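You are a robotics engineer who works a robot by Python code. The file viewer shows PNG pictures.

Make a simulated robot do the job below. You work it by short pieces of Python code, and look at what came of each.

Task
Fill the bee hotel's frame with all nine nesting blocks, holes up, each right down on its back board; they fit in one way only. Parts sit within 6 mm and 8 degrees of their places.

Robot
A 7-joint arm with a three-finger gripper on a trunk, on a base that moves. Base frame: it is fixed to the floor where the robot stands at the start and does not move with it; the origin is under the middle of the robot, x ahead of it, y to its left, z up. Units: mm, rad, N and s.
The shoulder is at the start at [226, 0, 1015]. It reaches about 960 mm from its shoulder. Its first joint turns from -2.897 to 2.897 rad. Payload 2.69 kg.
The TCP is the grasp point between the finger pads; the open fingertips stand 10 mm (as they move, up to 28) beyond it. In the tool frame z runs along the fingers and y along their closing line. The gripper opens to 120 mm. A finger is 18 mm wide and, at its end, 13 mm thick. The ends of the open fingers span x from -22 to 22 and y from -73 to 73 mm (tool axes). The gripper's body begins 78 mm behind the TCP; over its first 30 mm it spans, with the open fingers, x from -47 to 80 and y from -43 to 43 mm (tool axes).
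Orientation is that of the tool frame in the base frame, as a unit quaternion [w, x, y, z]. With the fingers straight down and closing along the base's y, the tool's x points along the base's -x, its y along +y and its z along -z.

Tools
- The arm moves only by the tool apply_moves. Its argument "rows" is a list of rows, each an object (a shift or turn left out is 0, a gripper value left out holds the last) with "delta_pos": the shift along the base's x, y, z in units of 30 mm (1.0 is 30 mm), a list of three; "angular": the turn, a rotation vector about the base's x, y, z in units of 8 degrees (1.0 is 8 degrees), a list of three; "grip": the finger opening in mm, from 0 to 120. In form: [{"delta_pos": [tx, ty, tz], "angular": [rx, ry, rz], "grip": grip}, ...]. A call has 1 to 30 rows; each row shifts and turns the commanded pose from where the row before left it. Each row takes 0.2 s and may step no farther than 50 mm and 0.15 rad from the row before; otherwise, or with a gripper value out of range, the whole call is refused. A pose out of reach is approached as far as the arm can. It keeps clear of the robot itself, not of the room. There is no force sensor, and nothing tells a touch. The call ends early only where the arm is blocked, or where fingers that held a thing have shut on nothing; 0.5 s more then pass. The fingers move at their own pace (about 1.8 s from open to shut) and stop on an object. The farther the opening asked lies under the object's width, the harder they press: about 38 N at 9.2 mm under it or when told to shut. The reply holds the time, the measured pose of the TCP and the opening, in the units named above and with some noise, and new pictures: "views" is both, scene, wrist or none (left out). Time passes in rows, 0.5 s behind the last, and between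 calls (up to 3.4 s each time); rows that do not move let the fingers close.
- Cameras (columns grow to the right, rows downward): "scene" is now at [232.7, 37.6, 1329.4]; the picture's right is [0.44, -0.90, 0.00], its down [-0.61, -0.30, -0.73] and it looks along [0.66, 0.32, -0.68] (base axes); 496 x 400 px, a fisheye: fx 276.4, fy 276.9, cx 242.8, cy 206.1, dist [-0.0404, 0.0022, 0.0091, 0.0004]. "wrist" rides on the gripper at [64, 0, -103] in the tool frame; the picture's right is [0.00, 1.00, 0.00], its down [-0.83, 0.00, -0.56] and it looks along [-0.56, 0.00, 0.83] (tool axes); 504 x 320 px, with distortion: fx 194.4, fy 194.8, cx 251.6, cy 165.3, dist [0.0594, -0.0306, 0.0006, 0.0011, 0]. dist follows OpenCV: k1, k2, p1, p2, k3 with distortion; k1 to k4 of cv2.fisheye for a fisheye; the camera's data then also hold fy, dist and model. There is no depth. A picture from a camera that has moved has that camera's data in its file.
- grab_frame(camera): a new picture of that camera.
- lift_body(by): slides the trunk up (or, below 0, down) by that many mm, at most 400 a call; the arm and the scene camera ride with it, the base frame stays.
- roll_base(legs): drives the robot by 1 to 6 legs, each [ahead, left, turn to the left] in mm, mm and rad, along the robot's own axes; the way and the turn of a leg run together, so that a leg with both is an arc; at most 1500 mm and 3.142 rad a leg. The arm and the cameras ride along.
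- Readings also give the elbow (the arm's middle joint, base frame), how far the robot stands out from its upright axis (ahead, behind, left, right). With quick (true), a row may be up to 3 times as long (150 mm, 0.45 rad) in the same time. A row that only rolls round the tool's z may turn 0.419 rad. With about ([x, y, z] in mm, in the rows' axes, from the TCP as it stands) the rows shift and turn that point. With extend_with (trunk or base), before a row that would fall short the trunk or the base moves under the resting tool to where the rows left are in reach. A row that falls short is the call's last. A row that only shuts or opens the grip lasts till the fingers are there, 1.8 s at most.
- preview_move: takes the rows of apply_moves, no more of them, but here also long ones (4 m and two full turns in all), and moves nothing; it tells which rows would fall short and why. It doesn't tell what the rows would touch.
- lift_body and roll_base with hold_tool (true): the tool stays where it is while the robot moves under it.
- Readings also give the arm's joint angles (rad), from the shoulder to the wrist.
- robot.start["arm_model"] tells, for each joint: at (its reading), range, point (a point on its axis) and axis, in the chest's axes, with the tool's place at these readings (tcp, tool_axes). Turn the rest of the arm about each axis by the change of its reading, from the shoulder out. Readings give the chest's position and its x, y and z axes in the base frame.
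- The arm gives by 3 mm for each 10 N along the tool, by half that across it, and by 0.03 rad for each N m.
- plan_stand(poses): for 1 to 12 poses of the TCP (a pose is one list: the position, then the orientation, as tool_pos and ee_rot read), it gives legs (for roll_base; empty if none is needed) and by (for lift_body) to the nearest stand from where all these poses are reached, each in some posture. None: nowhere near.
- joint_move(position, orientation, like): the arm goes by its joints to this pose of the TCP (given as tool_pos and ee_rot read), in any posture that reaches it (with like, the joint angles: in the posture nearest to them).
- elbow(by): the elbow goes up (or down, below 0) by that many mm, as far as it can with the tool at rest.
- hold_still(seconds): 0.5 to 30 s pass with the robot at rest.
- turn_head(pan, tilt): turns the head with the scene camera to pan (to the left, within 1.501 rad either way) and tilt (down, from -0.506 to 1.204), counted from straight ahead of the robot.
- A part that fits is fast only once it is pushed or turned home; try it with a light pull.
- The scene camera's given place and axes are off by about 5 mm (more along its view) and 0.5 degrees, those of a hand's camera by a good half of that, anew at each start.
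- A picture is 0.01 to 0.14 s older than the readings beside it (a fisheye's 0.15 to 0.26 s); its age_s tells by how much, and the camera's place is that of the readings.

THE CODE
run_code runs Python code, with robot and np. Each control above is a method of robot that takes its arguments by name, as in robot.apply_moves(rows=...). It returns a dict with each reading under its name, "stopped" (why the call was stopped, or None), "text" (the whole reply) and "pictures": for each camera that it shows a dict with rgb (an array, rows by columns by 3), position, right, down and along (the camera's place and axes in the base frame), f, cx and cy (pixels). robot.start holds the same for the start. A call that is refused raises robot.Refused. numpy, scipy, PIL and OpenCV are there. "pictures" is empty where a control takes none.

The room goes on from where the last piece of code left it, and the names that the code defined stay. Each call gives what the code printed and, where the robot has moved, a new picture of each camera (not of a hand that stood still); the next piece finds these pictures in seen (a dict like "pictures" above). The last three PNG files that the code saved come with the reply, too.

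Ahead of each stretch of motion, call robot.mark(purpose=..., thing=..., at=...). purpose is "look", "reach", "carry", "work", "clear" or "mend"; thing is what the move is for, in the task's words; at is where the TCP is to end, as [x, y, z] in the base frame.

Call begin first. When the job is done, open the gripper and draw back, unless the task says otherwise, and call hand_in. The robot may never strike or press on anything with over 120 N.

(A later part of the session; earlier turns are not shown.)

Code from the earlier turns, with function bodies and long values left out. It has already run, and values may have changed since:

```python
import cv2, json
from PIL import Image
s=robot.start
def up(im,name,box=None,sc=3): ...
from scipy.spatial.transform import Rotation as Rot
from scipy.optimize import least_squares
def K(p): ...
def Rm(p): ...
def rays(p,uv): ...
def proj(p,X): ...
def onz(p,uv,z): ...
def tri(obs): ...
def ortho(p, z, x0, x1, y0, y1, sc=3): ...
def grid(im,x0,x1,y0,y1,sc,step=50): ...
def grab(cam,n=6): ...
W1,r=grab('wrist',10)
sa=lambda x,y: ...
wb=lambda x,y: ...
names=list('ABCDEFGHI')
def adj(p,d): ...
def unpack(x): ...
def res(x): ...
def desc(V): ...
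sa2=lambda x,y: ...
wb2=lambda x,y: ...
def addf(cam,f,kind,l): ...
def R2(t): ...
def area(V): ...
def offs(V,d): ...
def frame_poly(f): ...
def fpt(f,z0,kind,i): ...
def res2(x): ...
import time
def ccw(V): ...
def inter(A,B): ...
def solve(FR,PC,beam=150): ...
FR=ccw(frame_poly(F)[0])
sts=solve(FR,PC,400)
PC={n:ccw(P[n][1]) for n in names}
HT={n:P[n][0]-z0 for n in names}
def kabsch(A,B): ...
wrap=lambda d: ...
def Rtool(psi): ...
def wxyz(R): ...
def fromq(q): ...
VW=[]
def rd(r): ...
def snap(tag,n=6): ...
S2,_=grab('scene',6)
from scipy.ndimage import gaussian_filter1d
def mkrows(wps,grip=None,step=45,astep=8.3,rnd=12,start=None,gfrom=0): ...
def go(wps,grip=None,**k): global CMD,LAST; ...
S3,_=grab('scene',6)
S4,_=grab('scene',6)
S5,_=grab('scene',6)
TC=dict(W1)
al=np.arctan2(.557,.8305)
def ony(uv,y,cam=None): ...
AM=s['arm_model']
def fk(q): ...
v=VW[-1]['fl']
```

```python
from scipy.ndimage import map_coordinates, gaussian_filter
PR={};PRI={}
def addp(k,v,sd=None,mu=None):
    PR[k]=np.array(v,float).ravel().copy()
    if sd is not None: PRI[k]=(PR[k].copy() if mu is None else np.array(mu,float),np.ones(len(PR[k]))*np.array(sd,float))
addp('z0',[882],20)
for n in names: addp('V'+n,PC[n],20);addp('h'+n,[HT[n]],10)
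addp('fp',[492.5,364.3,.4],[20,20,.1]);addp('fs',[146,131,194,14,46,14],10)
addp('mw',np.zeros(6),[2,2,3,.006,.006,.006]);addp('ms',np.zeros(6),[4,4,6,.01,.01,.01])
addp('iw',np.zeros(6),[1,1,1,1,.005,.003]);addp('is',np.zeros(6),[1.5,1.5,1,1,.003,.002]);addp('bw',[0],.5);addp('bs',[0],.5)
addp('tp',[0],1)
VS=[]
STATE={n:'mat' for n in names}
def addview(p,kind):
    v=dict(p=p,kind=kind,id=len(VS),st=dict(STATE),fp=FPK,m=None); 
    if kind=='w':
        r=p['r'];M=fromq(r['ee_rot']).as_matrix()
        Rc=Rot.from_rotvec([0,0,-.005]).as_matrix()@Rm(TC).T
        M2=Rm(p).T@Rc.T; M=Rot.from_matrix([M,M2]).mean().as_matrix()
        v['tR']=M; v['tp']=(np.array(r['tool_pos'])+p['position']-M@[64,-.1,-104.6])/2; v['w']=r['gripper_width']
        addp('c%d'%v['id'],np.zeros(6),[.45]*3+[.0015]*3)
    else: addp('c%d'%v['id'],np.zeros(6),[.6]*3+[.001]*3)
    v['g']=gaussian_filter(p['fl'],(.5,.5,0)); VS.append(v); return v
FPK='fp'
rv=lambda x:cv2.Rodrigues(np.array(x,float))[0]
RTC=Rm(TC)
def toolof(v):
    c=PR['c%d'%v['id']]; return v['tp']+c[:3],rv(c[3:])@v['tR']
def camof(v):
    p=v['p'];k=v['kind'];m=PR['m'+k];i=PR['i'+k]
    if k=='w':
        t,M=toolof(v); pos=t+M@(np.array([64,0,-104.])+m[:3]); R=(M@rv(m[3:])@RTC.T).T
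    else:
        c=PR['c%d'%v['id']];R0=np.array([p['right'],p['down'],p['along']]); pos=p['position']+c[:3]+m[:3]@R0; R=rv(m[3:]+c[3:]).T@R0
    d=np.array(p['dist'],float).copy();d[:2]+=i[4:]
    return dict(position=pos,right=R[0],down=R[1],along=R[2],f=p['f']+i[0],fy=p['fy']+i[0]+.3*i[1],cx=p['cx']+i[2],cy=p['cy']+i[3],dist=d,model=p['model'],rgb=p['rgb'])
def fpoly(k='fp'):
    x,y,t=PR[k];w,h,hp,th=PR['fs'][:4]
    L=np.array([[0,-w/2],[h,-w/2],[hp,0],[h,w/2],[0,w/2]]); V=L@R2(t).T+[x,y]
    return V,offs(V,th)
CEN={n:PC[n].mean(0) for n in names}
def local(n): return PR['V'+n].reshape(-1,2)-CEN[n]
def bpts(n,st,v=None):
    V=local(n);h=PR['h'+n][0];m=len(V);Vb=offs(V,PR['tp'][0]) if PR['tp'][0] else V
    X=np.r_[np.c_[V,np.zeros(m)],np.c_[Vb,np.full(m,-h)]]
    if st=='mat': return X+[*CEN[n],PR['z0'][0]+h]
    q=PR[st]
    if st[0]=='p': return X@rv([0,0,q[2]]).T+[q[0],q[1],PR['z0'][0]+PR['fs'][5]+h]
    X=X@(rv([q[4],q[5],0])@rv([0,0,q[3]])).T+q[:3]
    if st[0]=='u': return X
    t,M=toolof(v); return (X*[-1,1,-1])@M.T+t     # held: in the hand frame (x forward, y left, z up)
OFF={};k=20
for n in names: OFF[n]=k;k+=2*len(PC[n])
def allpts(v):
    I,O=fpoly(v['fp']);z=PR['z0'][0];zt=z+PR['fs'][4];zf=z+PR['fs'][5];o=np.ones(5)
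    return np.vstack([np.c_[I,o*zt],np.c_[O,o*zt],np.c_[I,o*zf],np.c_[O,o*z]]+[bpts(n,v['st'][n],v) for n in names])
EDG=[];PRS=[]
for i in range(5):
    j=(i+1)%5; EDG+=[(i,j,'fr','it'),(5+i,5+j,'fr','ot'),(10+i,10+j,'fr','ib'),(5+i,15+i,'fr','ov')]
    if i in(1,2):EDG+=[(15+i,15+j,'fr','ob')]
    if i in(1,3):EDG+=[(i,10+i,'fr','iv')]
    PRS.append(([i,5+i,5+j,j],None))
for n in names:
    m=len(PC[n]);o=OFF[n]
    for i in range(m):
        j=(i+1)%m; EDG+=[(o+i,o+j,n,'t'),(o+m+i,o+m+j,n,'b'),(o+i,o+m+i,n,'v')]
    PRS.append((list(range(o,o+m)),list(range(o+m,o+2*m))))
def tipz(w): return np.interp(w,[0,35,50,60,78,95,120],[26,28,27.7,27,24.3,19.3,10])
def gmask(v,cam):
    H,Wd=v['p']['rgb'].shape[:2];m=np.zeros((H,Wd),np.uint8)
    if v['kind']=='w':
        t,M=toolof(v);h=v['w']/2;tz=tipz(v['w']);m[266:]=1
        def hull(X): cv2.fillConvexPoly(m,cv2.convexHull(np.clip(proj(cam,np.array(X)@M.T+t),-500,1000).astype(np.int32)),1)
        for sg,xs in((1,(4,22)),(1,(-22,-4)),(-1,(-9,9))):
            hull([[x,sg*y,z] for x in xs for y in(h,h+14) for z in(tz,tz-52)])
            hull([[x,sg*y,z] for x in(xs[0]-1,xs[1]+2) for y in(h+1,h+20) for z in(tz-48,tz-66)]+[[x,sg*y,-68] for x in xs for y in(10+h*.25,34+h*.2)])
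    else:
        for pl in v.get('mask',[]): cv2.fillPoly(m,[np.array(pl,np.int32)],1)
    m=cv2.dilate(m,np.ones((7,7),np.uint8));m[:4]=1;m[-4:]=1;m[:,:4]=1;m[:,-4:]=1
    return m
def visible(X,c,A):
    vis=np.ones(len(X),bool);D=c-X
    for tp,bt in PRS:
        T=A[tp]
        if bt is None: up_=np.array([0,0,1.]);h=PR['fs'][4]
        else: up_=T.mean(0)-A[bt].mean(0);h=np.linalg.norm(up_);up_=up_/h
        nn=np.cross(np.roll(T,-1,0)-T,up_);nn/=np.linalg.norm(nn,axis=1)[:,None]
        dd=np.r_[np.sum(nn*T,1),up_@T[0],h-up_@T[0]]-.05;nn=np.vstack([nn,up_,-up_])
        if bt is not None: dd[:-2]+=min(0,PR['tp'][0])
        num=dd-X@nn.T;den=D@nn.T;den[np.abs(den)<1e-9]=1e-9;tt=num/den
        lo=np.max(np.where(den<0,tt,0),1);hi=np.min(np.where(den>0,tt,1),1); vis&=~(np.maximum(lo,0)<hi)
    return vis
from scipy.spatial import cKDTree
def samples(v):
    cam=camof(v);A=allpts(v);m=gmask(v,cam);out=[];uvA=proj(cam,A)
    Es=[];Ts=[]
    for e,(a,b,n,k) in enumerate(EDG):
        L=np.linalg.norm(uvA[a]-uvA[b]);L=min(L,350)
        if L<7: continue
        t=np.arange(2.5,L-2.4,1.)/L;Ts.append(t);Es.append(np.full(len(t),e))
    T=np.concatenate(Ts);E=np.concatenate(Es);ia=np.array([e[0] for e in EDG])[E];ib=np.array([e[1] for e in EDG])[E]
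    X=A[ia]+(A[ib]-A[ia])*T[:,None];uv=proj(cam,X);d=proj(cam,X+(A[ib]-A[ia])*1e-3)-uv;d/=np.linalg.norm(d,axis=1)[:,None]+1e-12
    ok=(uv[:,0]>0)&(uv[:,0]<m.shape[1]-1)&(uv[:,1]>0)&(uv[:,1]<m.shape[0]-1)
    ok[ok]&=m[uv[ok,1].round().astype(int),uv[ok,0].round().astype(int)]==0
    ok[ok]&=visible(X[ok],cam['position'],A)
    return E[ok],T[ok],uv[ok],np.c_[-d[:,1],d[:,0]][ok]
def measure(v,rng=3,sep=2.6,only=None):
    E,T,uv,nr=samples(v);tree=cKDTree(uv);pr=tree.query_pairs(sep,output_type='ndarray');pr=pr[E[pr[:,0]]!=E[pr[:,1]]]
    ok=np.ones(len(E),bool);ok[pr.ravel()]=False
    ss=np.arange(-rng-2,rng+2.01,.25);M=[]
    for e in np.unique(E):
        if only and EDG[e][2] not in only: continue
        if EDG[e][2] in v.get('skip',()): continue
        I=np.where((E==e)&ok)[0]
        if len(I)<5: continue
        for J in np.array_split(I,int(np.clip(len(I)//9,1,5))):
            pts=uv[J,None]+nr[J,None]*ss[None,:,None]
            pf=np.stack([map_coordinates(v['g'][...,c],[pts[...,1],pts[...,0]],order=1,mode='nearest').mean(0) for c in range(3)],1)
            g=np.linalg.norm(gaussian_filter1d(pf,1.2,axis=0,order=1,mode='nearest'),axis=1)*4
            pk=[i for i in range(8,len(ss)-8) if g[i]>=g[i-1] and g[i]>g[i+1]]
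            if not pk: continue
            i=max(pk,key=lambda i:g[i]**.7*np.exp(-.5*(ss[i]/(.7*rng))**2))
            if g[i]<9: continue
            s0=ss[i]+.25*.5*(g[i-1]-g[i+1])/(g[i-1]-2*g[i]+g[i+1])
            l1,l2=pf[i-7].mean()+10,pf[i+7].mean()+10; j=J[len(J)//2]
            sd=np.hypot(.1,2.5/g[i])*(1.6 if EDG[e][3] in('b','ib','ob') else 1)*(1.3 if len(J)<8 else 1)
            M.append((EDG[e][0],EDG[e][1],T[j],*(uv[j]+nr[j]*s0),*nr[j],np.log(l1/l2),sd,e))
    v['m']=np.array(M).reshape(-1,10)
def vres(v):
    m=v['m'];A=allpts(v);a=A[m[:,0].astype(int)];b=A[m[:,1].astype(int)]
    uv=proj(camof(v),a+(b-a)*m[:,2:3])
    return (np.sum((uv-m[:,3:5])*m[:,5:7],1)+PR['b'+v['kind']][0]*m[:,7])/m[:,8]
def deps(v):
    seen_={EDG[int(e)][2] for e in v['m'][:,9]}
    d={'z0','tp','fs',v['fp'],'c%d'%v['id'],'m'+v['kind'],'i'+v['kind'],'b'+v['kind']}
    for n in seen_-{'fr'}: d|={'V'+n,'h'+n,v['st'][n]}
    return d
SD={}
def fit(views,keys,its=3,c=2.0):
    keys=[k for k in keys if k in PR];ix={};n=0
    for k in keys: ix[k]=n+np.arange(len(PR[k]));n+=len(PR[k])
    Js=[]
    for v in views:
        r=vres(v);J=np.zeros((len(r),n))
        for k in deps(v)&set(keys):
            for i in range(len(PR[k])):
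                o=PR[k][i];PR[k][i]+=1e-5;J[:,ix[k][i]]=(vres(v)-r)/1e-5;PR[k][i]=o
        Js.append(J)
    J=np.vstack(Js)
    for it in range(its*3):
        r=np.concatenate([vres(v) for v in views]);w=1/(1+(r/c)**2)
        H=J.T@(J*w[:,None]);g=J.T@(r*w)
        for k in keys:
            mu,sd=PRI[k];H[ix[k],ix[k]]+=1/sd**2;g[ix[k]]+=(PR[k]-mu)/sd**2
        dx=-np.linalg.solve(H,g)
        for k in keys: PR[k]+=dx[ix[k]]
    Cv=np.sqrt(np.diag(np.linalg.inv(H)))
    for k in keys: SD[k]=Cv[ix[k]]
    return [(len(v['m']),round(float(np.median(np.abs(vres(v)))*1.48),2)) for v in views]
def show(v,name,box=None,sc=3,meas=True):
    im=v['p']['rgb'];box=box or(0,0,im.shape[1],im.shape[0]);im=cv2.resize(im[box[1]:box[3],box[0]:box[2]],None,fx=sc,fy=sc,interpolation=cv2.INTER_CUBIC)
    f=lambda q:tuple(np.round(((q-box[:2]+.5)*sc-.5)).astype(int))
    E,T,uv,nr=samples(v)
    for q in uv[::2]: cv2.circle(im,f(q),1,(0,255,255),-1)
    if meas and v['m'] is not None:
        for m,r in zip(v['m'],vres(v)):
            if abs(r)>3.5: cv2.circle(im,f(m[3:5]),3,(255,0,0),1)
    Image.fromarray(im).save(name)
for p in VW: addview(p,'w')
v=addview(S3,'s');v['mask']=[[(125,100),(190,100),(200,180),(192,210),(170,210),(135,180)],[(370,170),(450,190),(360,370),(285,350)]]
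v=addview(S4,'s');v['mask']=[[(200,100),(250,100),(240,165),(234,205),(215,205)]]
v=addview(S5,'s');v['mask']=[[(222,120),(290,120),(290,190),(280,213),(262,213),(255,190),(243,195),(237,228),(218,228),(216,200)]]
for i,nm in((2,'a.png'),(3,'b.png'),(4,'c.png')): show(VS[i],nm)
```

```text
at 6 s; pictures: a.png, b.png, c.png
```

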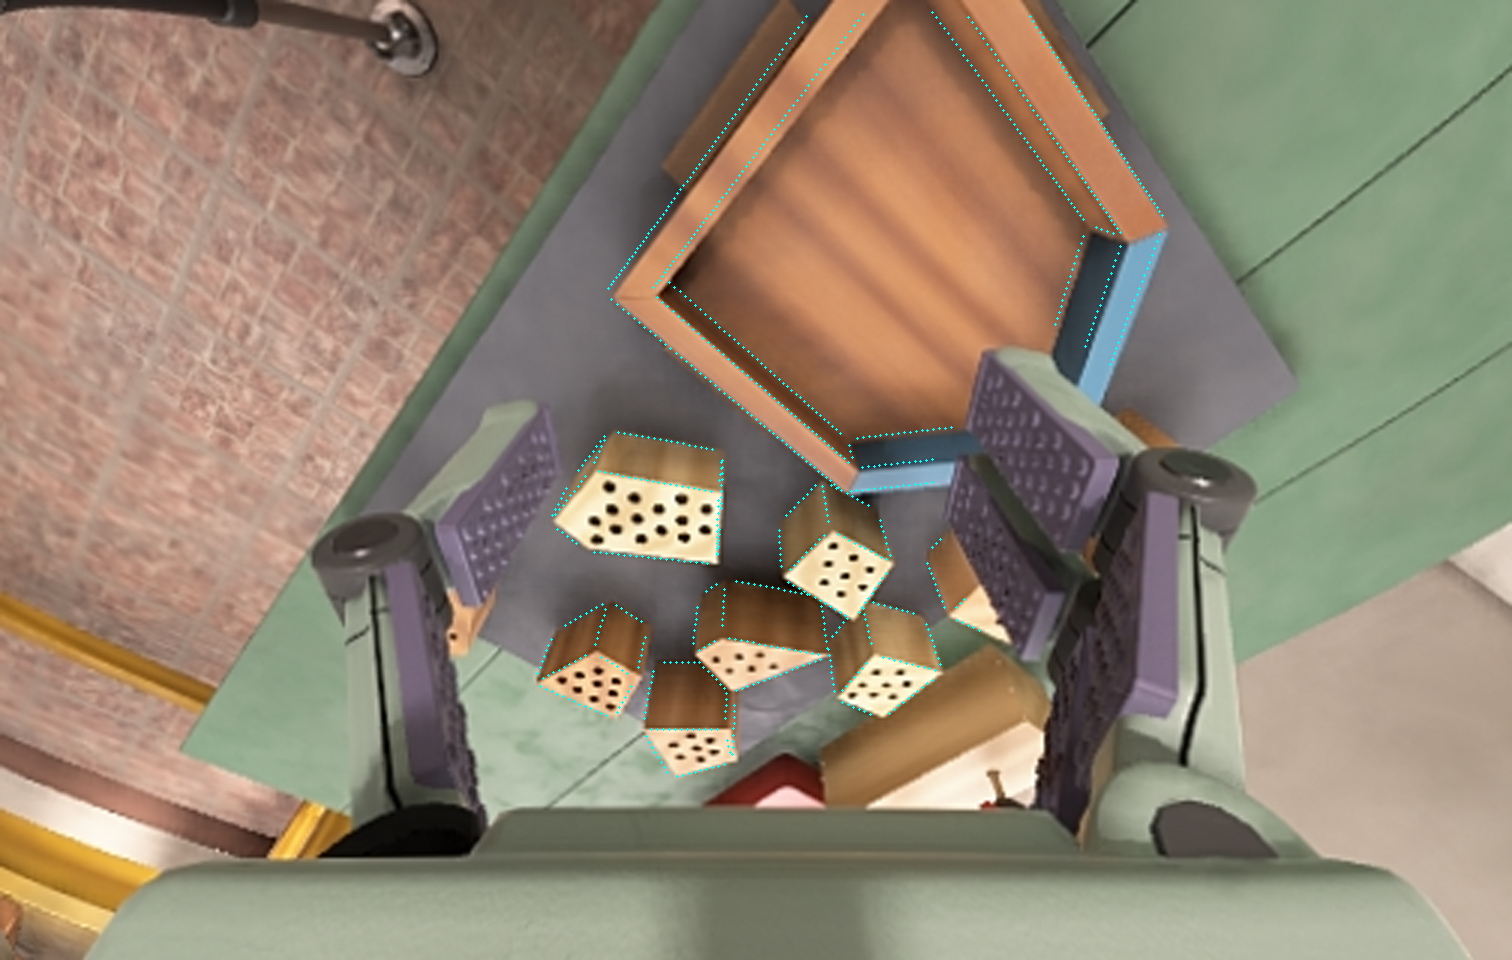

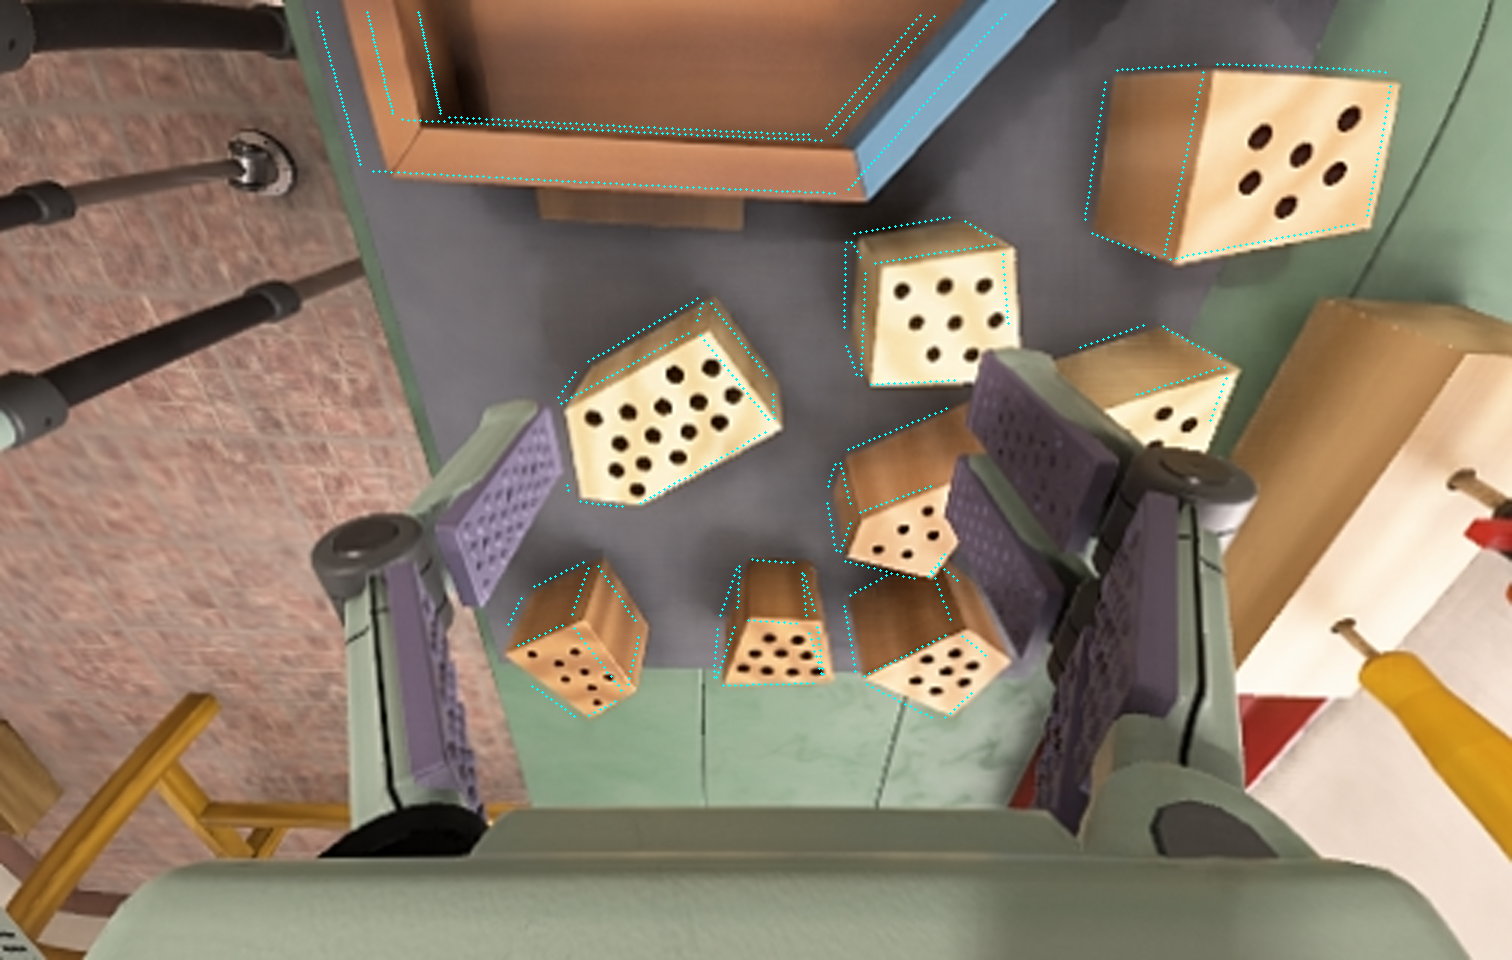

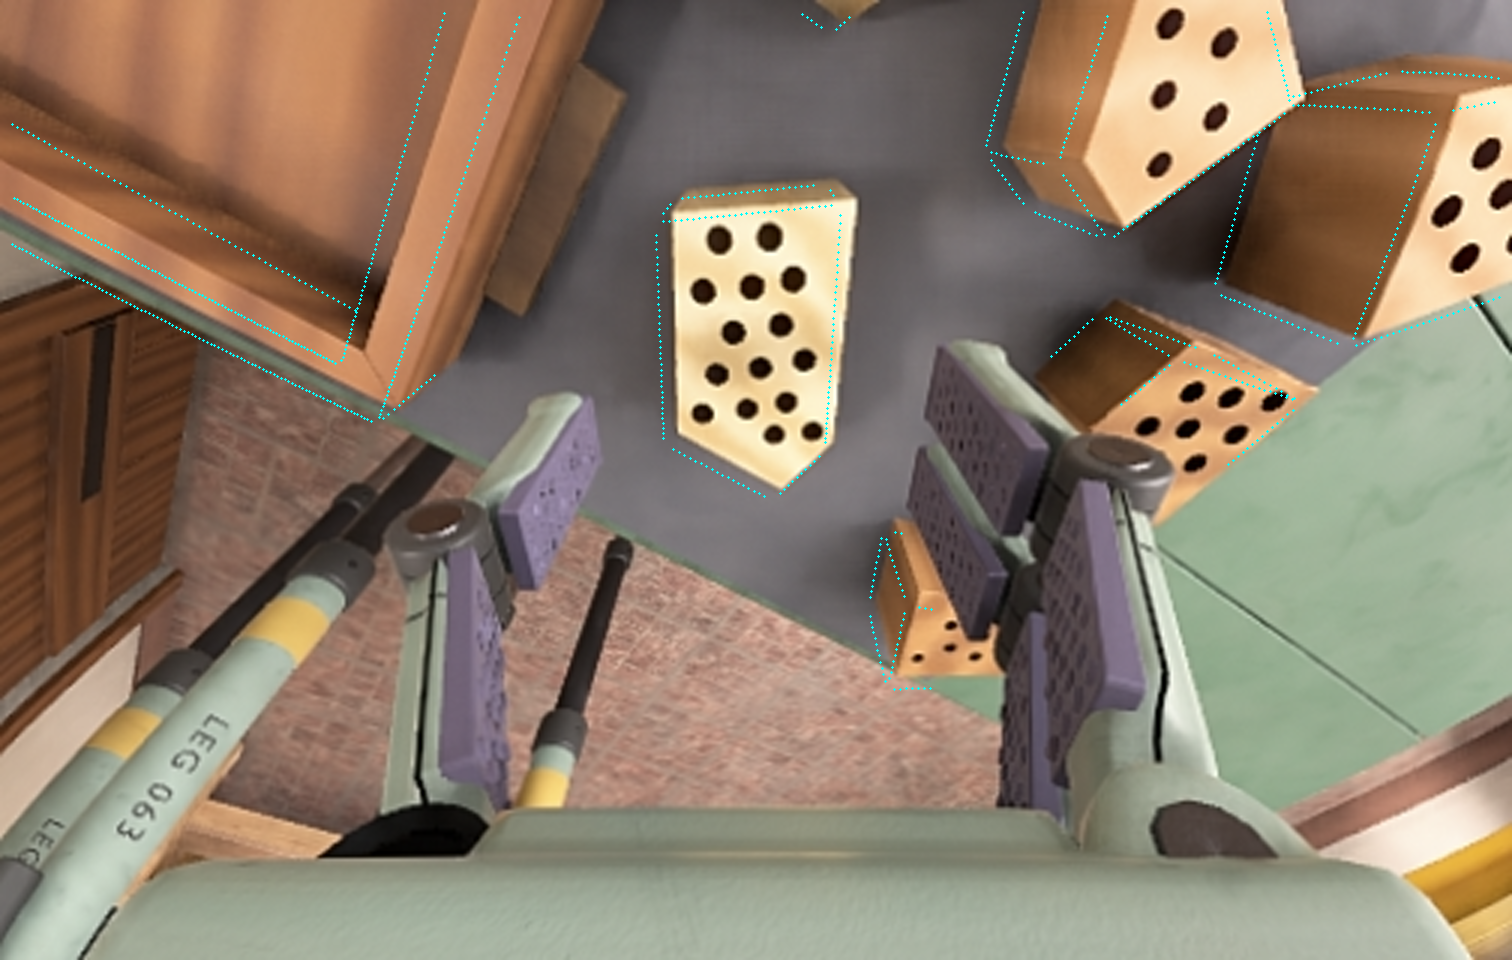

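```python
def allkeys(ex=()): return [k for k in PR if k not in ex]
t=time.time()
for v in VS[5:8]: measure(v,4)
print(fit(VS[5:8],['ms'],c=6))
for use,rng,c in(([0,1,5],3,5),([0,1,2,5,6,7],3,5),([0,1,2,5,6,7],2,3),([0,1,2,3,5,6,7],3,5),([0,1,2,3,5,6,7],2,3),(range(8),3,5),(range(8),2,3),(range(8),1.5,2)):
    vs=[VS[i] for i in use]
    for v in vs: measure(v,rng)
    print(fit(vs,allkeys(('tp','iw','is')),c=c))
def report():
    for k in('z0','fp','fs','mw','ms','iw','is','bw','bs','tp'):
        f=np.array([1,1,1,1e3,1e3,1e3]) if k in('mw','ms') else(np.array([1,1,57.296]) if k=='fp' else(np.array([1,1,1,1,1e3,1e3]) if k in('iw','is') else 1))
        print(k,PR[k]*f,'+-',SD.get(k,0)*f)
    for n in names: print(n,PR['h'+n],SD['h'+n],PR['V'+n].reshape(-1,2).mean(0),*desc(local(n)))
    A=sum(area(local(n)) for n in names);Lb=sum(desc(local(n))[0].sum() for n in names);I=fpoly()[0]
    print('gap',2*(area(I)-A)/(Lb+desc(I)[0].sum()),desc(I))
report();print(time.time()-t)
for v in VS: print(PR['c%d'%v['id']]*[1,1,1,1e3,1e3,1e3])
for i,nm in((3,'b.png'),(4,'c.png')): show(VS[i],nm)
show(VS[6],'a.png',(105,150,360,295),6)
```

```text
[(91, 2.53), (113, 2.76), (96, 2.52)]
[(99, 0.71), (111, 0.63), (91, 0.93)]
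[(103, 0.88), (106, 0.79), (128, 0.88), (94, 0.97), (112, 0.58), (93, 0.52)]
[(102, 0.74), (109, 0.75), (125, 0.79), (93, 0.89), (113, 0.56), (96, 0.52)]
[(101, 0.92), (109, 0.78), (125, 0.79), (161, 0.8), (94, 1.01), (114, 0.76), (95, 0.59)]
[(104, 0.81), (107, 0.82), (126, 0.69), (161, 0.78), (91, 0.93), (110, 0.63), (93, 0.58)]
[(104, 0.98), (106, 0.73), (125, 0.74), (160, 0.9), (121, 0.99), (91, 1.03), (110, 0.71), (94, 0.67)]
[(102, 0.9), (106, 0.7), (128, 0.76), (163, 0.85), (127, 0.79), (94, 1.01), (113, 0.7), (95, 0.66)]
[(101, 0.84), (105, 0.69), (128, 0.79), (165, 0.84), (125, 0.73), (94, 0.95), (113, 0.72), (95, 0.64)]
z0 [877.28] +- [2.61]
fp [495.55 365.81  22.98] +- [0.54 0.52 0.15]
fs [151.02 135.4  201.02  13.98  44.34  10.98] +- [0.37 0.35 0.53 0.05 0.21 0.23]
mw [ 1.32 -2.14 -0.54 -5.4  -4.33 -8.28] +- [0.61 0.58 2.5  0.76 0.79 2.69]
ms [-1.91  1.21 -1.18 -2.2   8.79 -2.84] +- [0.82 1.88 1.89 0.84 2.09 1.95]
iw [0. 0. 0. 0. 0. 0.] +- [0. 0. 0. 0. 0. 0.]
is [0. 0. 0. 0. 0. 0.] +- [0. 0. 0. 0. 0. 0.]
bw [0.12] +- [0.02]
bs [0.12] +- [0.02]
tp [0.] +- 0
A [46.56] [0.18] [626.7  225.43] [26.33 73.02 49.83 67.28 42.95] [ 95.77 141.86  85.96  96.46 119.95] 4146
B [52.6] [0.23] [706.06 317.59] [56.89 49.47 43.37 42.88] [ 90.25  73.61 100.33  95.81] 2275
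C [57.02] [0.44] [732.58 482.75] [66.63 53.55 35.01 54.63] [ 60.71  84.26  86.48 128.55] 2523
D [56.65] [0.22] [769.61 401.56] [58.73 40.85 55.64 52.67] [ 89.87  83.97 108.52  77.64] 2624
E [50.95] [0.25] [812.85 309.45] [38.72 57.81 50.02 48.29] [95.56 95.69 73.42 95.34] 2316
F [54.94] [0.19] [746.5  236.37] [43.02 72.42 70.64 21.89] [ 94.15  93.86  40.6  131.39] 2134
G [59.03] [0.19] [812.1  167.94] [49.54 36.06 60.17 60.4 ] [ 85.49 105.63  99.43  69.45] 2562
H [46.91] [0.2] [733.73 131.71] [63.24 49.15 36.65 55.5 ] [ 70.83  79.94 106.38 102.86] 2522
I [48.66] [0.2] [639.79  72.75] [39.16 58.97 52.28 67.56] [ 80.85 112.35  81.1   85.7 ] 2829
gap 1.1660533877369978 (array([135.4 , 100.03, 100.03, 135.4 , 151.02]), array([ 90.  , 130.99,  98.02, 130.99,  90.  ]), 25402)
3.4933459758758545
[ 0.43  0.85 -0.26 -0.55  1.31  1.34]
[-0.65 -0.74  0.27 -0.88 -1.15  0.21]
[ 0.36 -0.18  0.19  0.45  0.33  0.25]
[-0.34  0.05  0.14  1.38 -0.93 -0.85]
[ 0.1  -0.   -0.33 -1.65  0.84 -0.37]
[ 0.13  0.13  0.01 -0.15  0.41  0.17]
[-0.29  0.07  0.14  0.3  -0.13 -0.21]
[ 0.12 -0.17 -0.16 -0.18 -0.2   0.02]
at 6 s; pictures: b.png, c.png, a.png
```

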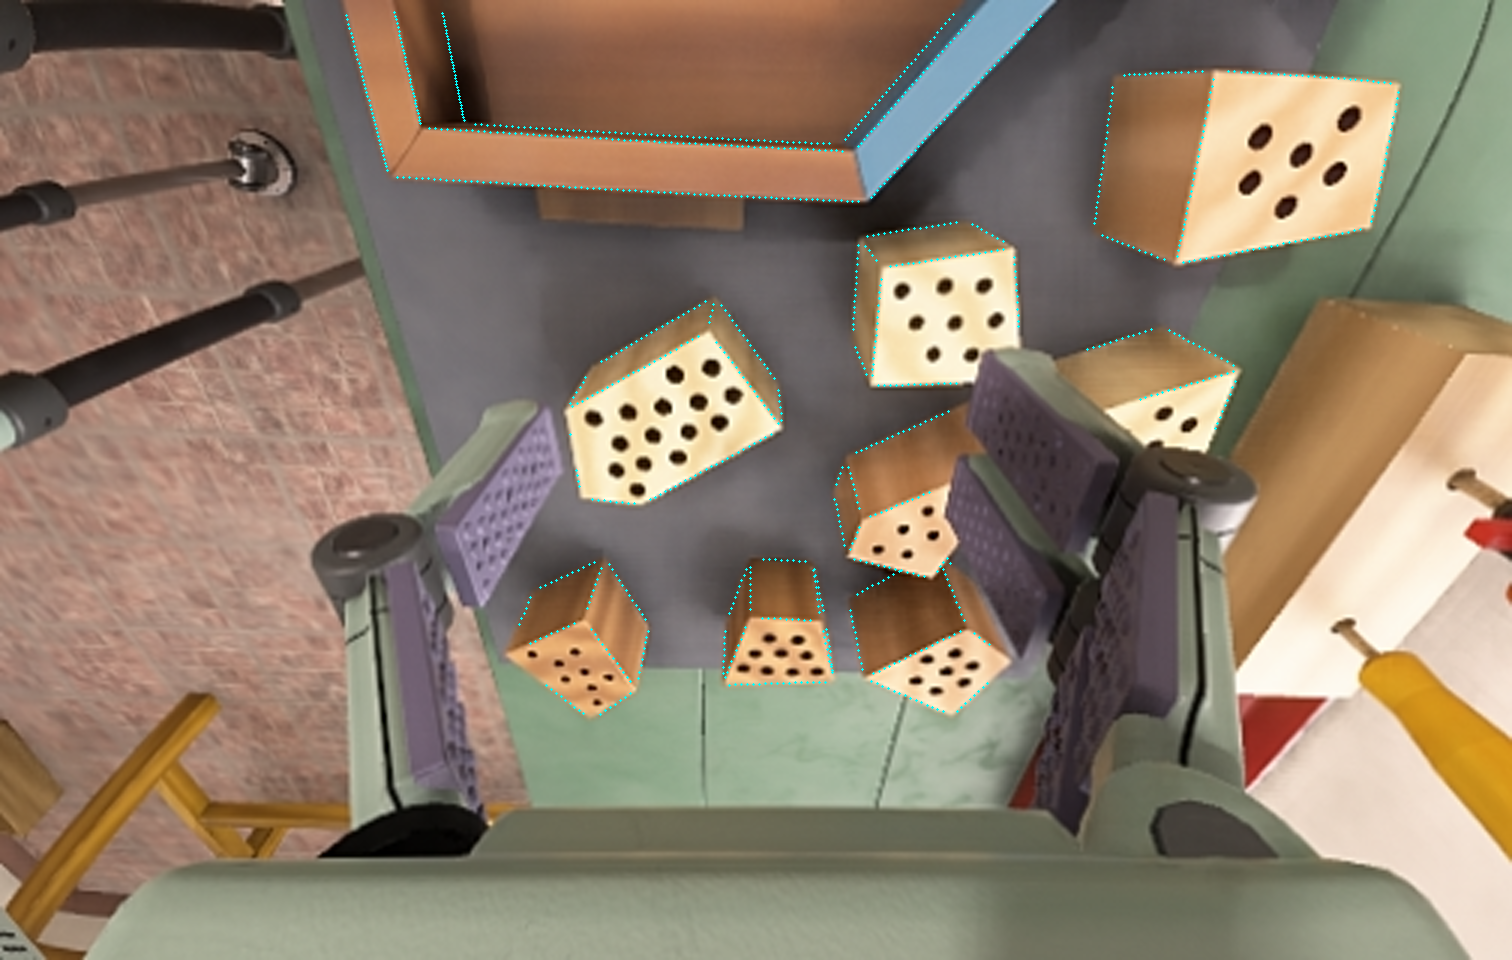

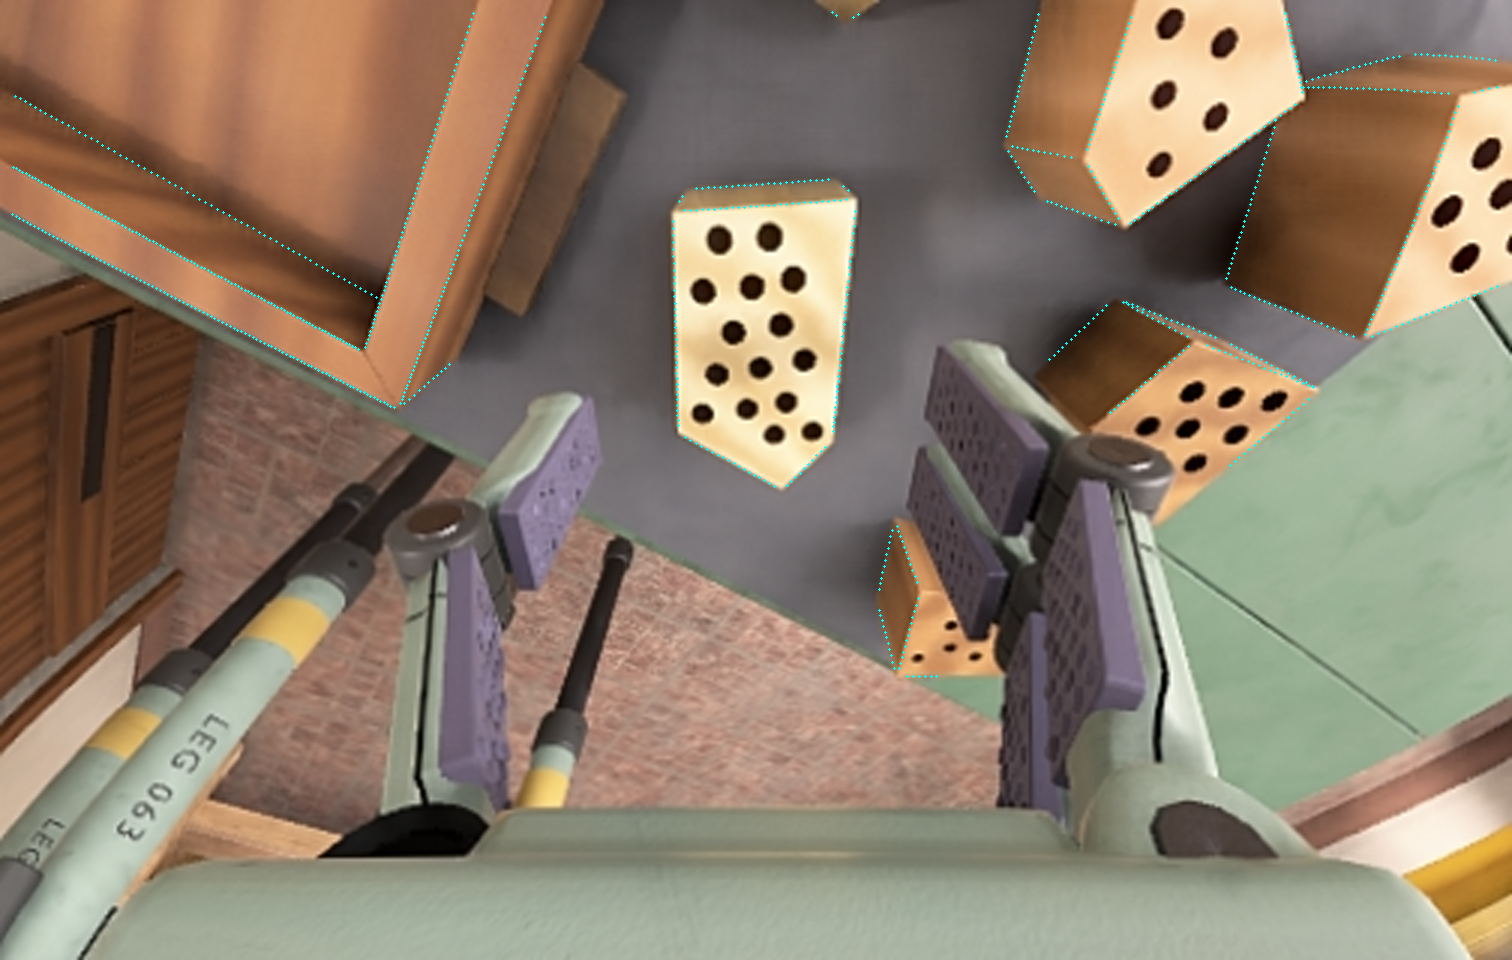

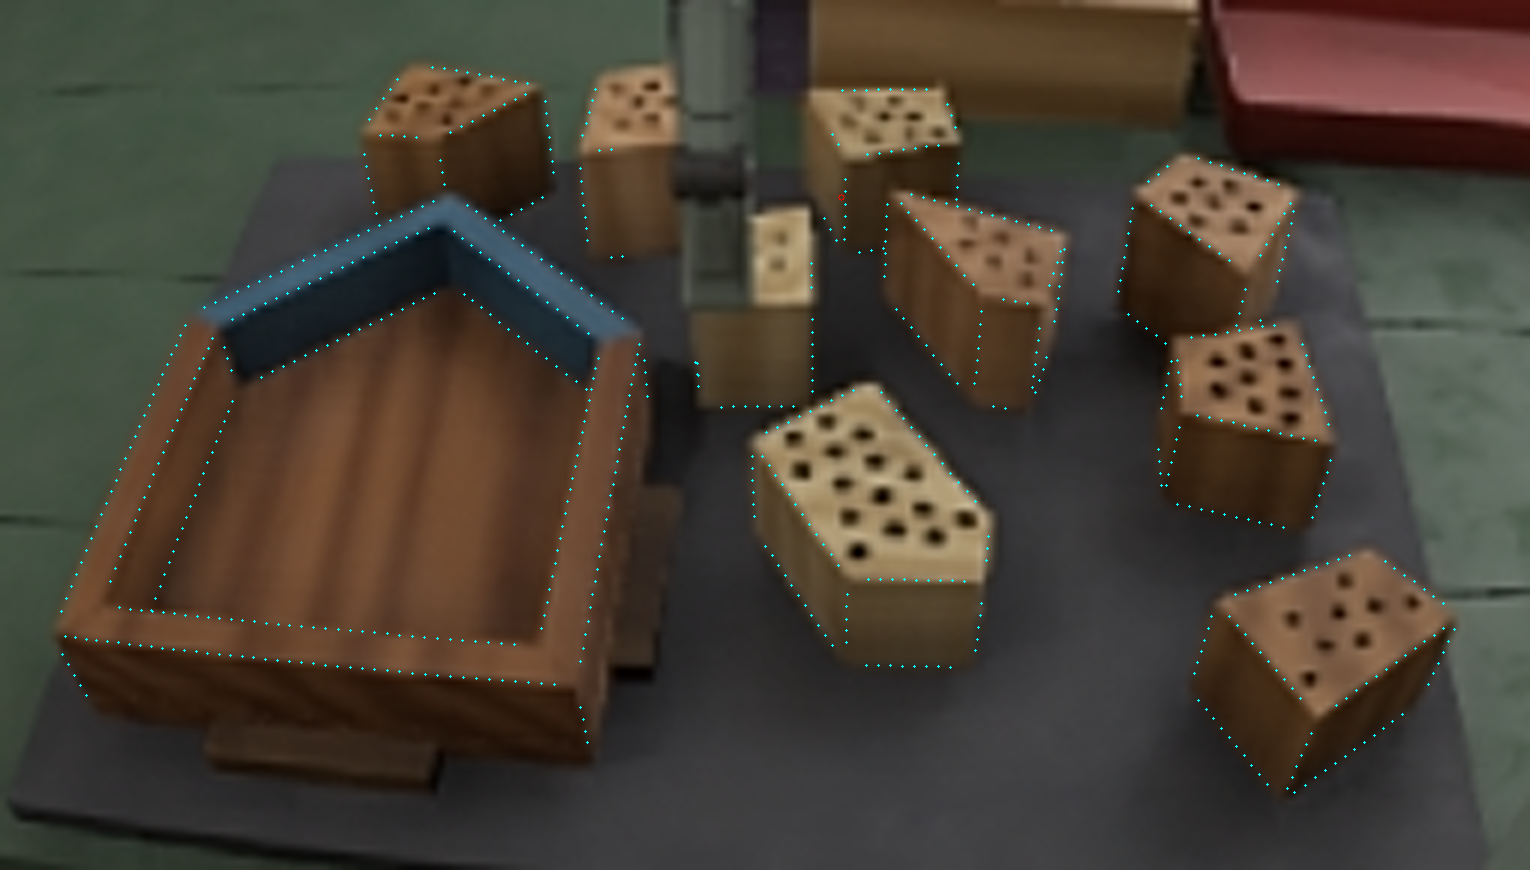

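```python
for _ in range(2):
    for v in VS: measure(v,1.5)
    print(fit(VS,allkeys()))
report()
def toolcam(v):
    c=camof(v);t,M=toolof(v);d=dict(c);d['position']=M.T@(c['position']-t)
    for k in('right','down','along'): d[k]=M.T@c[k]
    return d
tc=toolcam(VS[4])
print(ony([(939,349),(925,416),(917,449),(906,502),(1022,455),(1008,535)],39,tc),ony([(594,400),(602,460),(517,512),(530,590)],-39,tc))
print(ony([(984,355),(968,424),(957,458)],47.4,tc),ony([(550,409),(563,470)],-47.4,tc))
print(ony([(1064,368),(1038,444),(1028,479),(1010,540)],60.1,tc),ony([(477,423),(495,492)],-60.1,tc))
def norms(V):
    e=np.roll(V,-1,0)-V;u=e/np.linalg.norm(e,axis=1)[:,None];return u,np.c_[u[:,1],-u[:,0]],np.linalg.norm(e,axis=1)
def place(n,q): return local(n)@R2(q[2]).T+q[:2]
def egap(U,i,V,j):
    u,nu,L=norms(U);a,b=V[j],V[(j+1)%len(V)];sa,sb=(a-U[i])@u[i],(b-U[i])@u[i];da,db=(a-U[i])@nu[i],(b-U[i])@nu[i]
    lo,hi=max(0,min(sa,sb)),min(L[i],max(sa,sb));f=lambda s:da+(db-da)*(s-sa)/(sb-sa+1e-9)
    return f(lo),f(hi),hi-lo
def adjacency(PL):
    ks=list(PL);out=[]
    for x,a in enumerate(ks):
        for b in ks[x+1:]:
            na,nb=norms(PL[a])[1],norms(PL[b])[1]
            for i in range(len(na)):
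                for j in range(len(nb)):
                    if na[i]@nb[j]<-.96:
                        g=egap(PL[a],i,PL[b],j)
                        if g[2]>3 and max(abs(g[0]),abs(g[1]))<9: out.append((a,i,b,j))
    return out
def polys(Q): return dict({'fr':fpoly(FPK)[0][::-1]},**{n:place(n,Q[n]) for n in Q})
def layout(Q0,fixed=(),verbose=True):
    Q={n:np.array(q,float) for n,q in Q0.items()};fr=[n for n in Q if n not in fixed]
    for _ in range(2):
        AD=adjacency(polys(Q))
        def rs(x):
            for k,n in enumerate(fr): Q[n]=x[2+3*k:5+3*k]
            PL=polys(Q);return np.ravel([np.array(egap(PL[a],i,PL[b],j)[:2])-x[0]-(x[1] if a=='fr' else 0) for a,i,b,j in AD]+[[x[1]*30,0]])
        o=least_squares(rs,np.r_[1,0,np.ravel([Q[n] for n in fr])]);rs(o.x)
    PL=polys(Q)
    if verbose:
        print('gap',o.x[:2],'rms',np.sqrt(np.mean(o.fun**2)))
        print('; '.join('%s%d-%s%d %.1f %.1f'%(a,i,b,j,*egap(PL[a],i,PL[b],j)[:2]) for a,i,b,j in AD))
    return Q
Qs=[]
for st in sts[:2]:
    Q0={n:np.r_[(st[2][n].mean(0)-FR.mean(0))*1.03+fpoly()[0].mean(0),kabsch(PC[n],st[2][n])[0]] for n in names}
    Qs.append(layout(Q0))
def draw(Ql,name,extra=()):
    im=np.full((1000,900*len(Ql),3),255,np.uint8)
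    for k,Q in enumerate(Ql):
        T=lambda V:np.c_[(505-V[:,1])*4+k*900,(695-V[:,0])*4]
        for n,V in list(polys(Q).items())+[('',e) for e in extra]:
            q=T(V); cv2.polylines(im,[(q*16).astype(np.int32)],True,(0,0,0) if n else(0,0,255),1,cv2.LINE_AA,4)
            if n!='fr':cv2.putText(im,n,tuple(q.mean(0).astype(int)),0,.8,(255,0,0),2)
    Image.fromarray(im).save(name)
draw(Qs,'a.png')
```

```text
[(102, 0.76), (105, 0.72), (128, 0.75), (165, 0.73), (125, 0.8), (94, 0.88), (113, 0.64), (95, 0.57)]
[(101, 0.78), (105, 0.75), (127, 0.77), (162, 0.73), (124, 0.81), (94, 0.92), (114, 0.58), (95, 0.58)]
z0 [877.38] +- [2.65]
fp [495.42 366.13  22.95] +- [0.55 0.55 0.15]
fs [151.08 135.66 201.19  13.98  44.36  10.94] +- [0.41 0.38 0.57 0.05 0.24 0.25]
mw [ 1.58 -2.31 -0.84 -4.49 -4.28 -7.15] +- [0.64 0.6  2.52 0.84 1.42 2.72]
ms [-2.44  1.59 -0.4  -2.99 10.99 -3.18] +- [0.85 1.98 2.55 2.71 3.57 1.97]
iw [-0.08  0.1  -0.57 -0.02 -1.25  0.56] +- [0.37 0.54 0.15 0.41 1.48 0.68]
is [-0.97  1.69  0.37  0.46  2.3   0.43] +- [0.83 1.2  0.85 0.69 2.43 1.99]
bw [0.13] +- [0.02]
bs [0.13] +- [0.02]
tp [0.12] +- [0.04]
A [46.34] [0.22] [626.87 225.48] [26.41 73.1  49.95 67.46 43.1 ] [ 95.68 142.01  85.99  96.44 119.88] 4166
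B [52.36] [0.26] [706.42 317.82] [56.87 49.62 43.47 42.93] [ 90.63  73.46 100.4   95.5 ] 2281
C [57.09] [0.46] [732.61 483.16] [66.59 53.48 34.97 54.73] [ 60.76  84.3   86.72 128.21] 2524
D [56.45] [0.25] [770.04 401.95] [58.84 40.99 55.76 52.73] [ 90.01  83.86 108.54  77.6 ] 2635
E [50.84] [0.28] [813.3  309.66] [38.03 57.58 50.36 48.74] [95.54 96.86 73.24 94.36] 2311
F [54.7] [0.22] [746.99 236.41] [43.09 72.56 70.78 21.94] [ 94.43  93.79  40.67 131.12] 2145
G [58.86] [0.23] [812.81 167.81] [49.72 36.08 60.22 60.65] [ 85.04 106.03  99.29  69.65] 2574
H [46.76] [0.23] [734.2  131.51] [63.31 49.28 36.57 55.59] [ 70.78  79.89 106.36 102.98] 2526
I [48.42] [0.25] [640.17  72.53] [39.21 59.04 52.26 67.64] [ 80.81 112.32  81.12  85.75] 2833
gap 1.147736475832833 (array([135.66, 100.  , 100.  , 135.66, 151.08]), array([ 90.  , 130.94,  98.12, 130.94,  90.  ]), 25445)
[[ 20.48  39.    19.63]
 [  4.07  39.    20.25]
 [ -5.5   39.    21.47]
 [-21.93  39.    22.28]
 [ 20.95  39.   -27.33]
 [  8.04  39.   -30.42]] [[  6.9  -39.    22.19]
 [ -8.55 -39.    20.74]
 [ 11.4  -39.   -29.26]
 [ -2.67 -39.   -31.95]]
[[20.6  47.4  15.61]
 [ 4.54 47.4  15.2 ]
 [-5.33 47.4  16.82]] [[  7.44 -47.4   16.06]
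 [ -8.7  -47.4   16.18]]
[[ 21.16  60.1    6.8 ]
 [  3.79  60.1    7.23]
 [ -4.84  60.1    6.72]
 [-21.68  60.1    6.07]] [[  8.15 -60.1    7.51]
 [ -8.75 -60.1    6.59]]
gap [ 1.19 -0.  ] rms 0.27477295599589124
fr1-A0 1.8 0.7; fr2-A4 1.1 1.1; fr0-B3 1.6 0.8; fr4-B0 1.4 1.0; fr2-C3 1.6 0.8; fr3-C2 0.6 1.8; fr3-D0 1.2 1.2; fr3-E0 1.2 1.2; fr0-F3 1.1 1.2; fr1-F2 1.1 1.2; fr4-H2 1.2 1.2; fr0-I3 0.8 1.5; A3-C0 1.3 1.1; A1-F1 1.2 1.0; A2-G1 1.2 1.2; A2-I2 1.2 1.2; B2-I0 1.9 0.5; C1-G1 1.2 1.2; D1-E3 1.2 1.2; F0-I2 1.1 1.3; G3-H0 1.2 1.2
gap [1.37 0.  ] rms 0.5402165221764599
fr1-A0 2.1 0.9; fr2-A4 1.5 1.4; fr0-B3 1.7 1.1; fr4-B0 1.3 1.0; fr2-C3 1.7 1.1; fr3-C2 0.6 1.8; fr3-D0 1.5 1.2; fr3-E0 1.9 1.0; fr0-F3 1.2 1.3; fr1-F2 1.2 1.3; fr4-G1 0.5 2.9; fr0-I3 0.7 2.1; A3-C0 1.2 1.3; A1-F1 1.1 1.1; A2-H2 2.3 1.0; A2-I2 1.1 1.3; B2-I0 1.7 0.6; D1-E3 1.6 1.2; E2-H1 2.3 0.6; F0-I2 1.0 1.6; G3-H0 0.6 2.7; H3-I1 2.0 1.0
at 6 s; pictures: a.png
```

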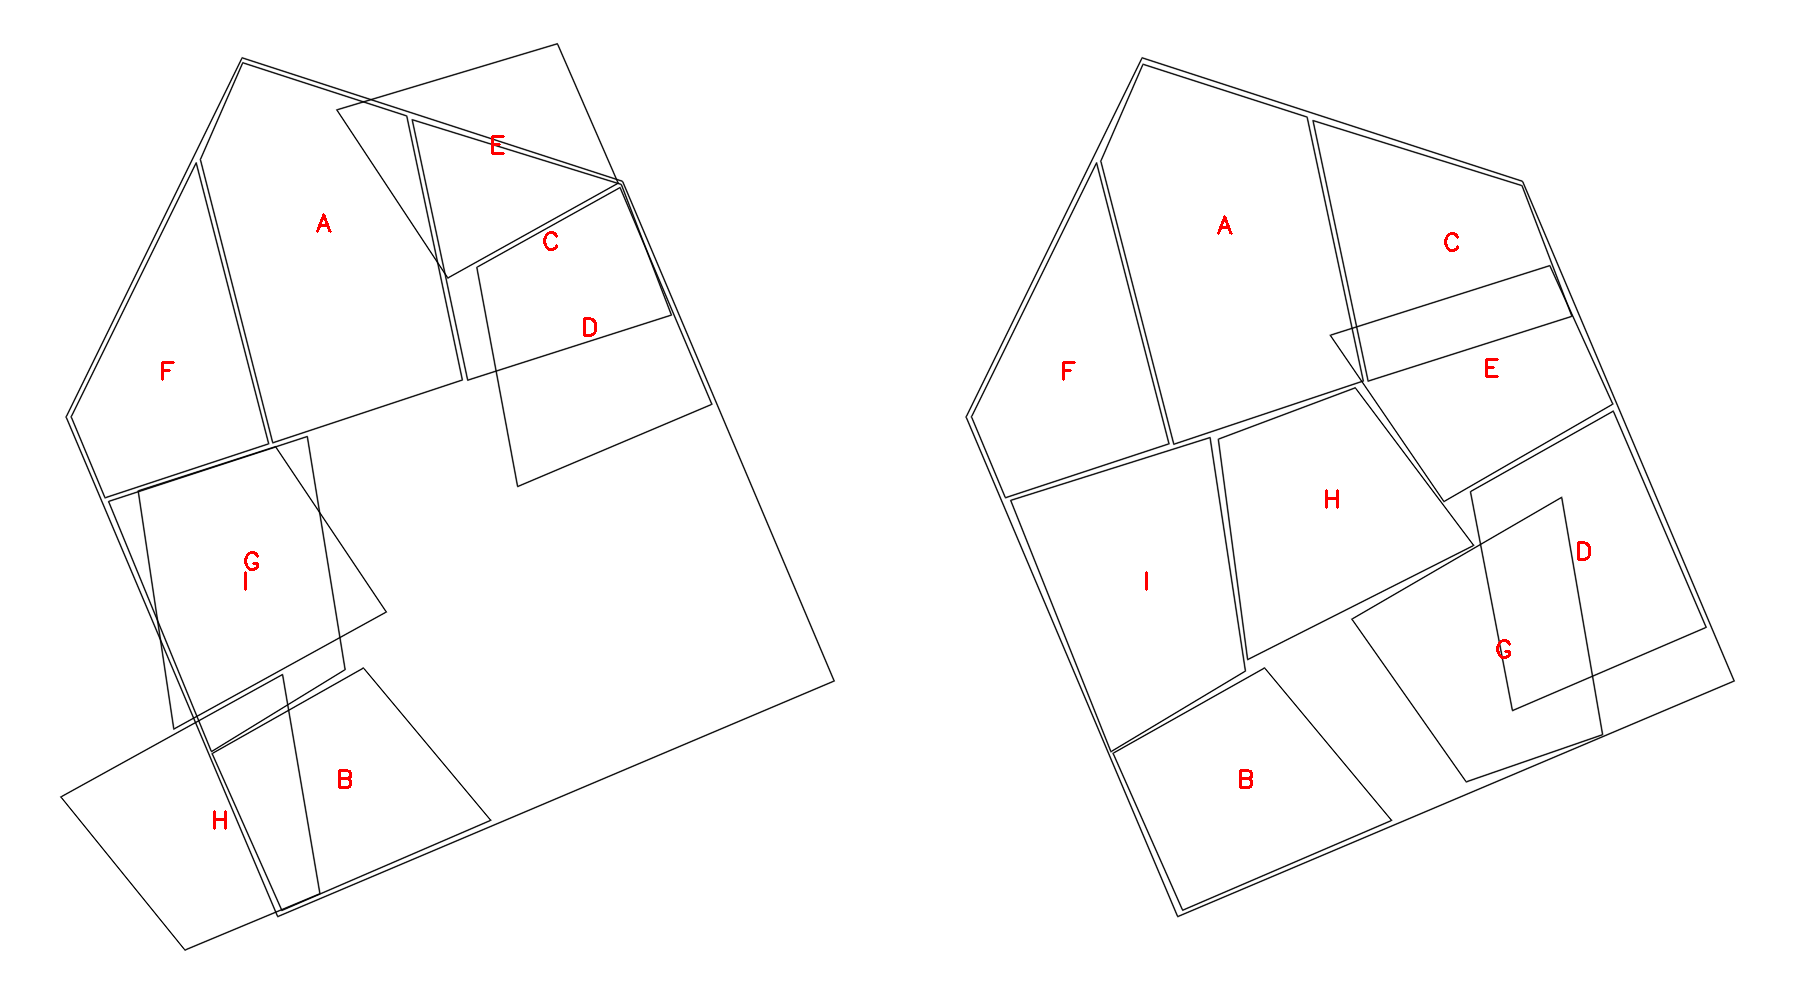

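```python
PRI['mw']=(np.array([1.9,-2.2,1.5,0,0,0]),np.array([.5,.4,.4,.006,.006,.006]));PR['tp'][:]=0
for _ in range(2):
    print(fit(VS,allkeys(('tp',))))
    for v in VS: measure(v,1.5)
CEN={n:PR['V'+n].reshape(-1,2).mean(0) for n in names}
report()
Qs=[]
for st in sts[:2]:
    Q0={n:np.r_[(st[2][n].mean(0)-FR.mean(0))*1.03+fpoly()[0].mean(0),kabsch(PC[n],st[2][n])[0]] for n in names}
    Qs.append(layout(Q0))
draw(Qs,'a.png')
```

```text
[(101, 0.8), (105, 0.73), (127, 0.71), (162, 0.73), (124, 0.77), (94, 0.97), (114, 0.6), (95, 0.61)]
[(104, 0.83), (111, 0.72), (126, 0.77), (168, 0.7), (126, 0.78), (93, 0.89), (113, 0.65), (95, 0.6)]
z0 [874.85] +- [0.93]
fp [495.37 366.21  22.98] +- [0.41 0.4  0.12]
fs [151.15 135.7  201.27  14.    44.53  11.14] +- [0.32 0.29 0.44 0.04 0.23 0.24]
mw [ 1.85 -2.3   1.47 -4.53 -4.29 -7.72] +- [0.4  0.34 0.4  0.83 1.4  2.09]
ms [-2.37  3.2   0.84 -3.11 10.65 -3.44] +- [0.76 0.96 1.98 2.69 3.35 1.57]
iw [-0.09  0.33 -0.55 -0.13 -1.12  0.52] +- [0.37 0.53 0.14 0.41 1.45 0.67]
is [-0.9   1.63  0.34  0.49  2.25  0.4 ] +- [0.82 1.19 0.84 0.69 2.42 1.99]
bw [0.12] +- [0.02]
bs [0.11] +- [0.02]
tp [0.] +- [0.04]
A [46.59] [0.19] [626.93 225.56] [26.48 73.15 49.98 67.52 43.15] [ 95.59 142.1   85.96  96.48 119.88] 4174
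B [52.59] [0.24] [706.44 318.  ] [57.11 49.79 43.42 42.81] [ 90.63  73.15 100.44  95.78] 2286
C [57.03] [0.46] [732.88 483.65] [67.25 53.84 35.03 54.57] [ 60.66  83.61  86.64 129.09] 2541
D [56.65] [0.23] [770.07 402.18] [58.89 40.99 55.8  52.82] [ 89.93  83.91 108.58  77.58] 2639
E [50.82] [0.25] [813.76 309.9 ] [39.01 58.01 50.04 48.39] [95.61 95.32 73.63 95.45] 2332
F [54.92] [0.2] [747.09 236.59] [43.15 72.69 70.91 21.97] [ 94.22  93.86  40.6  131.32] 2150
G [59.04] [0.2] [813.01 167.94] [49.79 36.07 60.35 60.82] [ 85.11 105.93  99.49  69.47] 2582
H [46.9] [0.21] [734.39 131.54] [63.59 49.34 36.62 55.68] [ 70.68  79.76 106.5  103.06] 2537
I [48.65] [0.22] [640.26  72.47] [39.24 59.31 52.4  67.59] [ 81.22 111.92  81.07  85.79] 2846
gap 1.091696862067999 (array([135.7 , 100.06, 100.06, 135.7 , 151.15]), array([ 90.  , 130.95,  98.11, 130.95,  90.  ]), 25467)
gap [1.08 0.  ] rms 0.24030006439698562
fr1-A0 1.8 0.6; fr2-A4 1.2 1.2; fr0-B3 1.3 0.8; fr4-B0 1.0 1.0; fr2-C3 1.0 0.5; fr3-C2 0.9 1.7; fr3-D0 1.0 1.1; fr4-D3 0.9 1.1; fr3-E0 1.3 1.0; fr0-F3 0.9 1.1; fr1-F2 1.1 1.2; fr4-H2 1.2 1.1; fr0-I3 0.8 1.5; A3-C0 1.1 1.1; A1-F1 1.2 1.0; A2-G1 1.1 1.1; A2-I2 1.2 1.2; B2-G3 0.9 0.9; B1-H1 1.0 1.1; B2-I0 1.8 0.7; C1-E1 0.7 1.0; D1-E3 1.0 1.0; D2-H3 0.9 1.2; E2-G0 1.1 1.1; E3-H0 1.0 0.9; F0-I2 1.1 1.2; G3-H0 1.3 1.3; G2-I1 1.3 0.9
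gap [1.05 0.  ] rms 0.8230957269506698
fr1-A0 1.8 0.4; fr2-A4 1.7 1.3; fr0-B3 1.5 1.4; fr4-B0 1.6 2.2; fr2-C3 0.9 -0.1; fr3-C2 1.0 1.5; fr3-D0 1.4 1.4; fr4-D3 1.5 1.5; fr3-E0 1.3 0.3; fr0-F3 1.0 1.1; fr1-F2 1.1 1.0; fr4-G1 -1.4 0.8; fr0-I3 0.2 1.2; A3-C0 0.9 0.8; A2-E1 0.5 0.5; A1-F1 0.9 1.2; A2-H2 3.5 1.3; A2-I2 0.6 0.7; B1-G0 -0.1 3.2; B2-H0 2.0 2.0; B2-I0 1.4 0.0; C1-E1 0.6 0.4; D1-E3 1.8 1.1; D2-G2 1.0 1.6; E3-G3 -0.3 -0.3; E2-H1 2.0 -0.8; F0-I2 0.8 1.2; G3-H0 0.3 2.2; H3-I1 0.7 0.9
at 6 s; pictures: a.png
```

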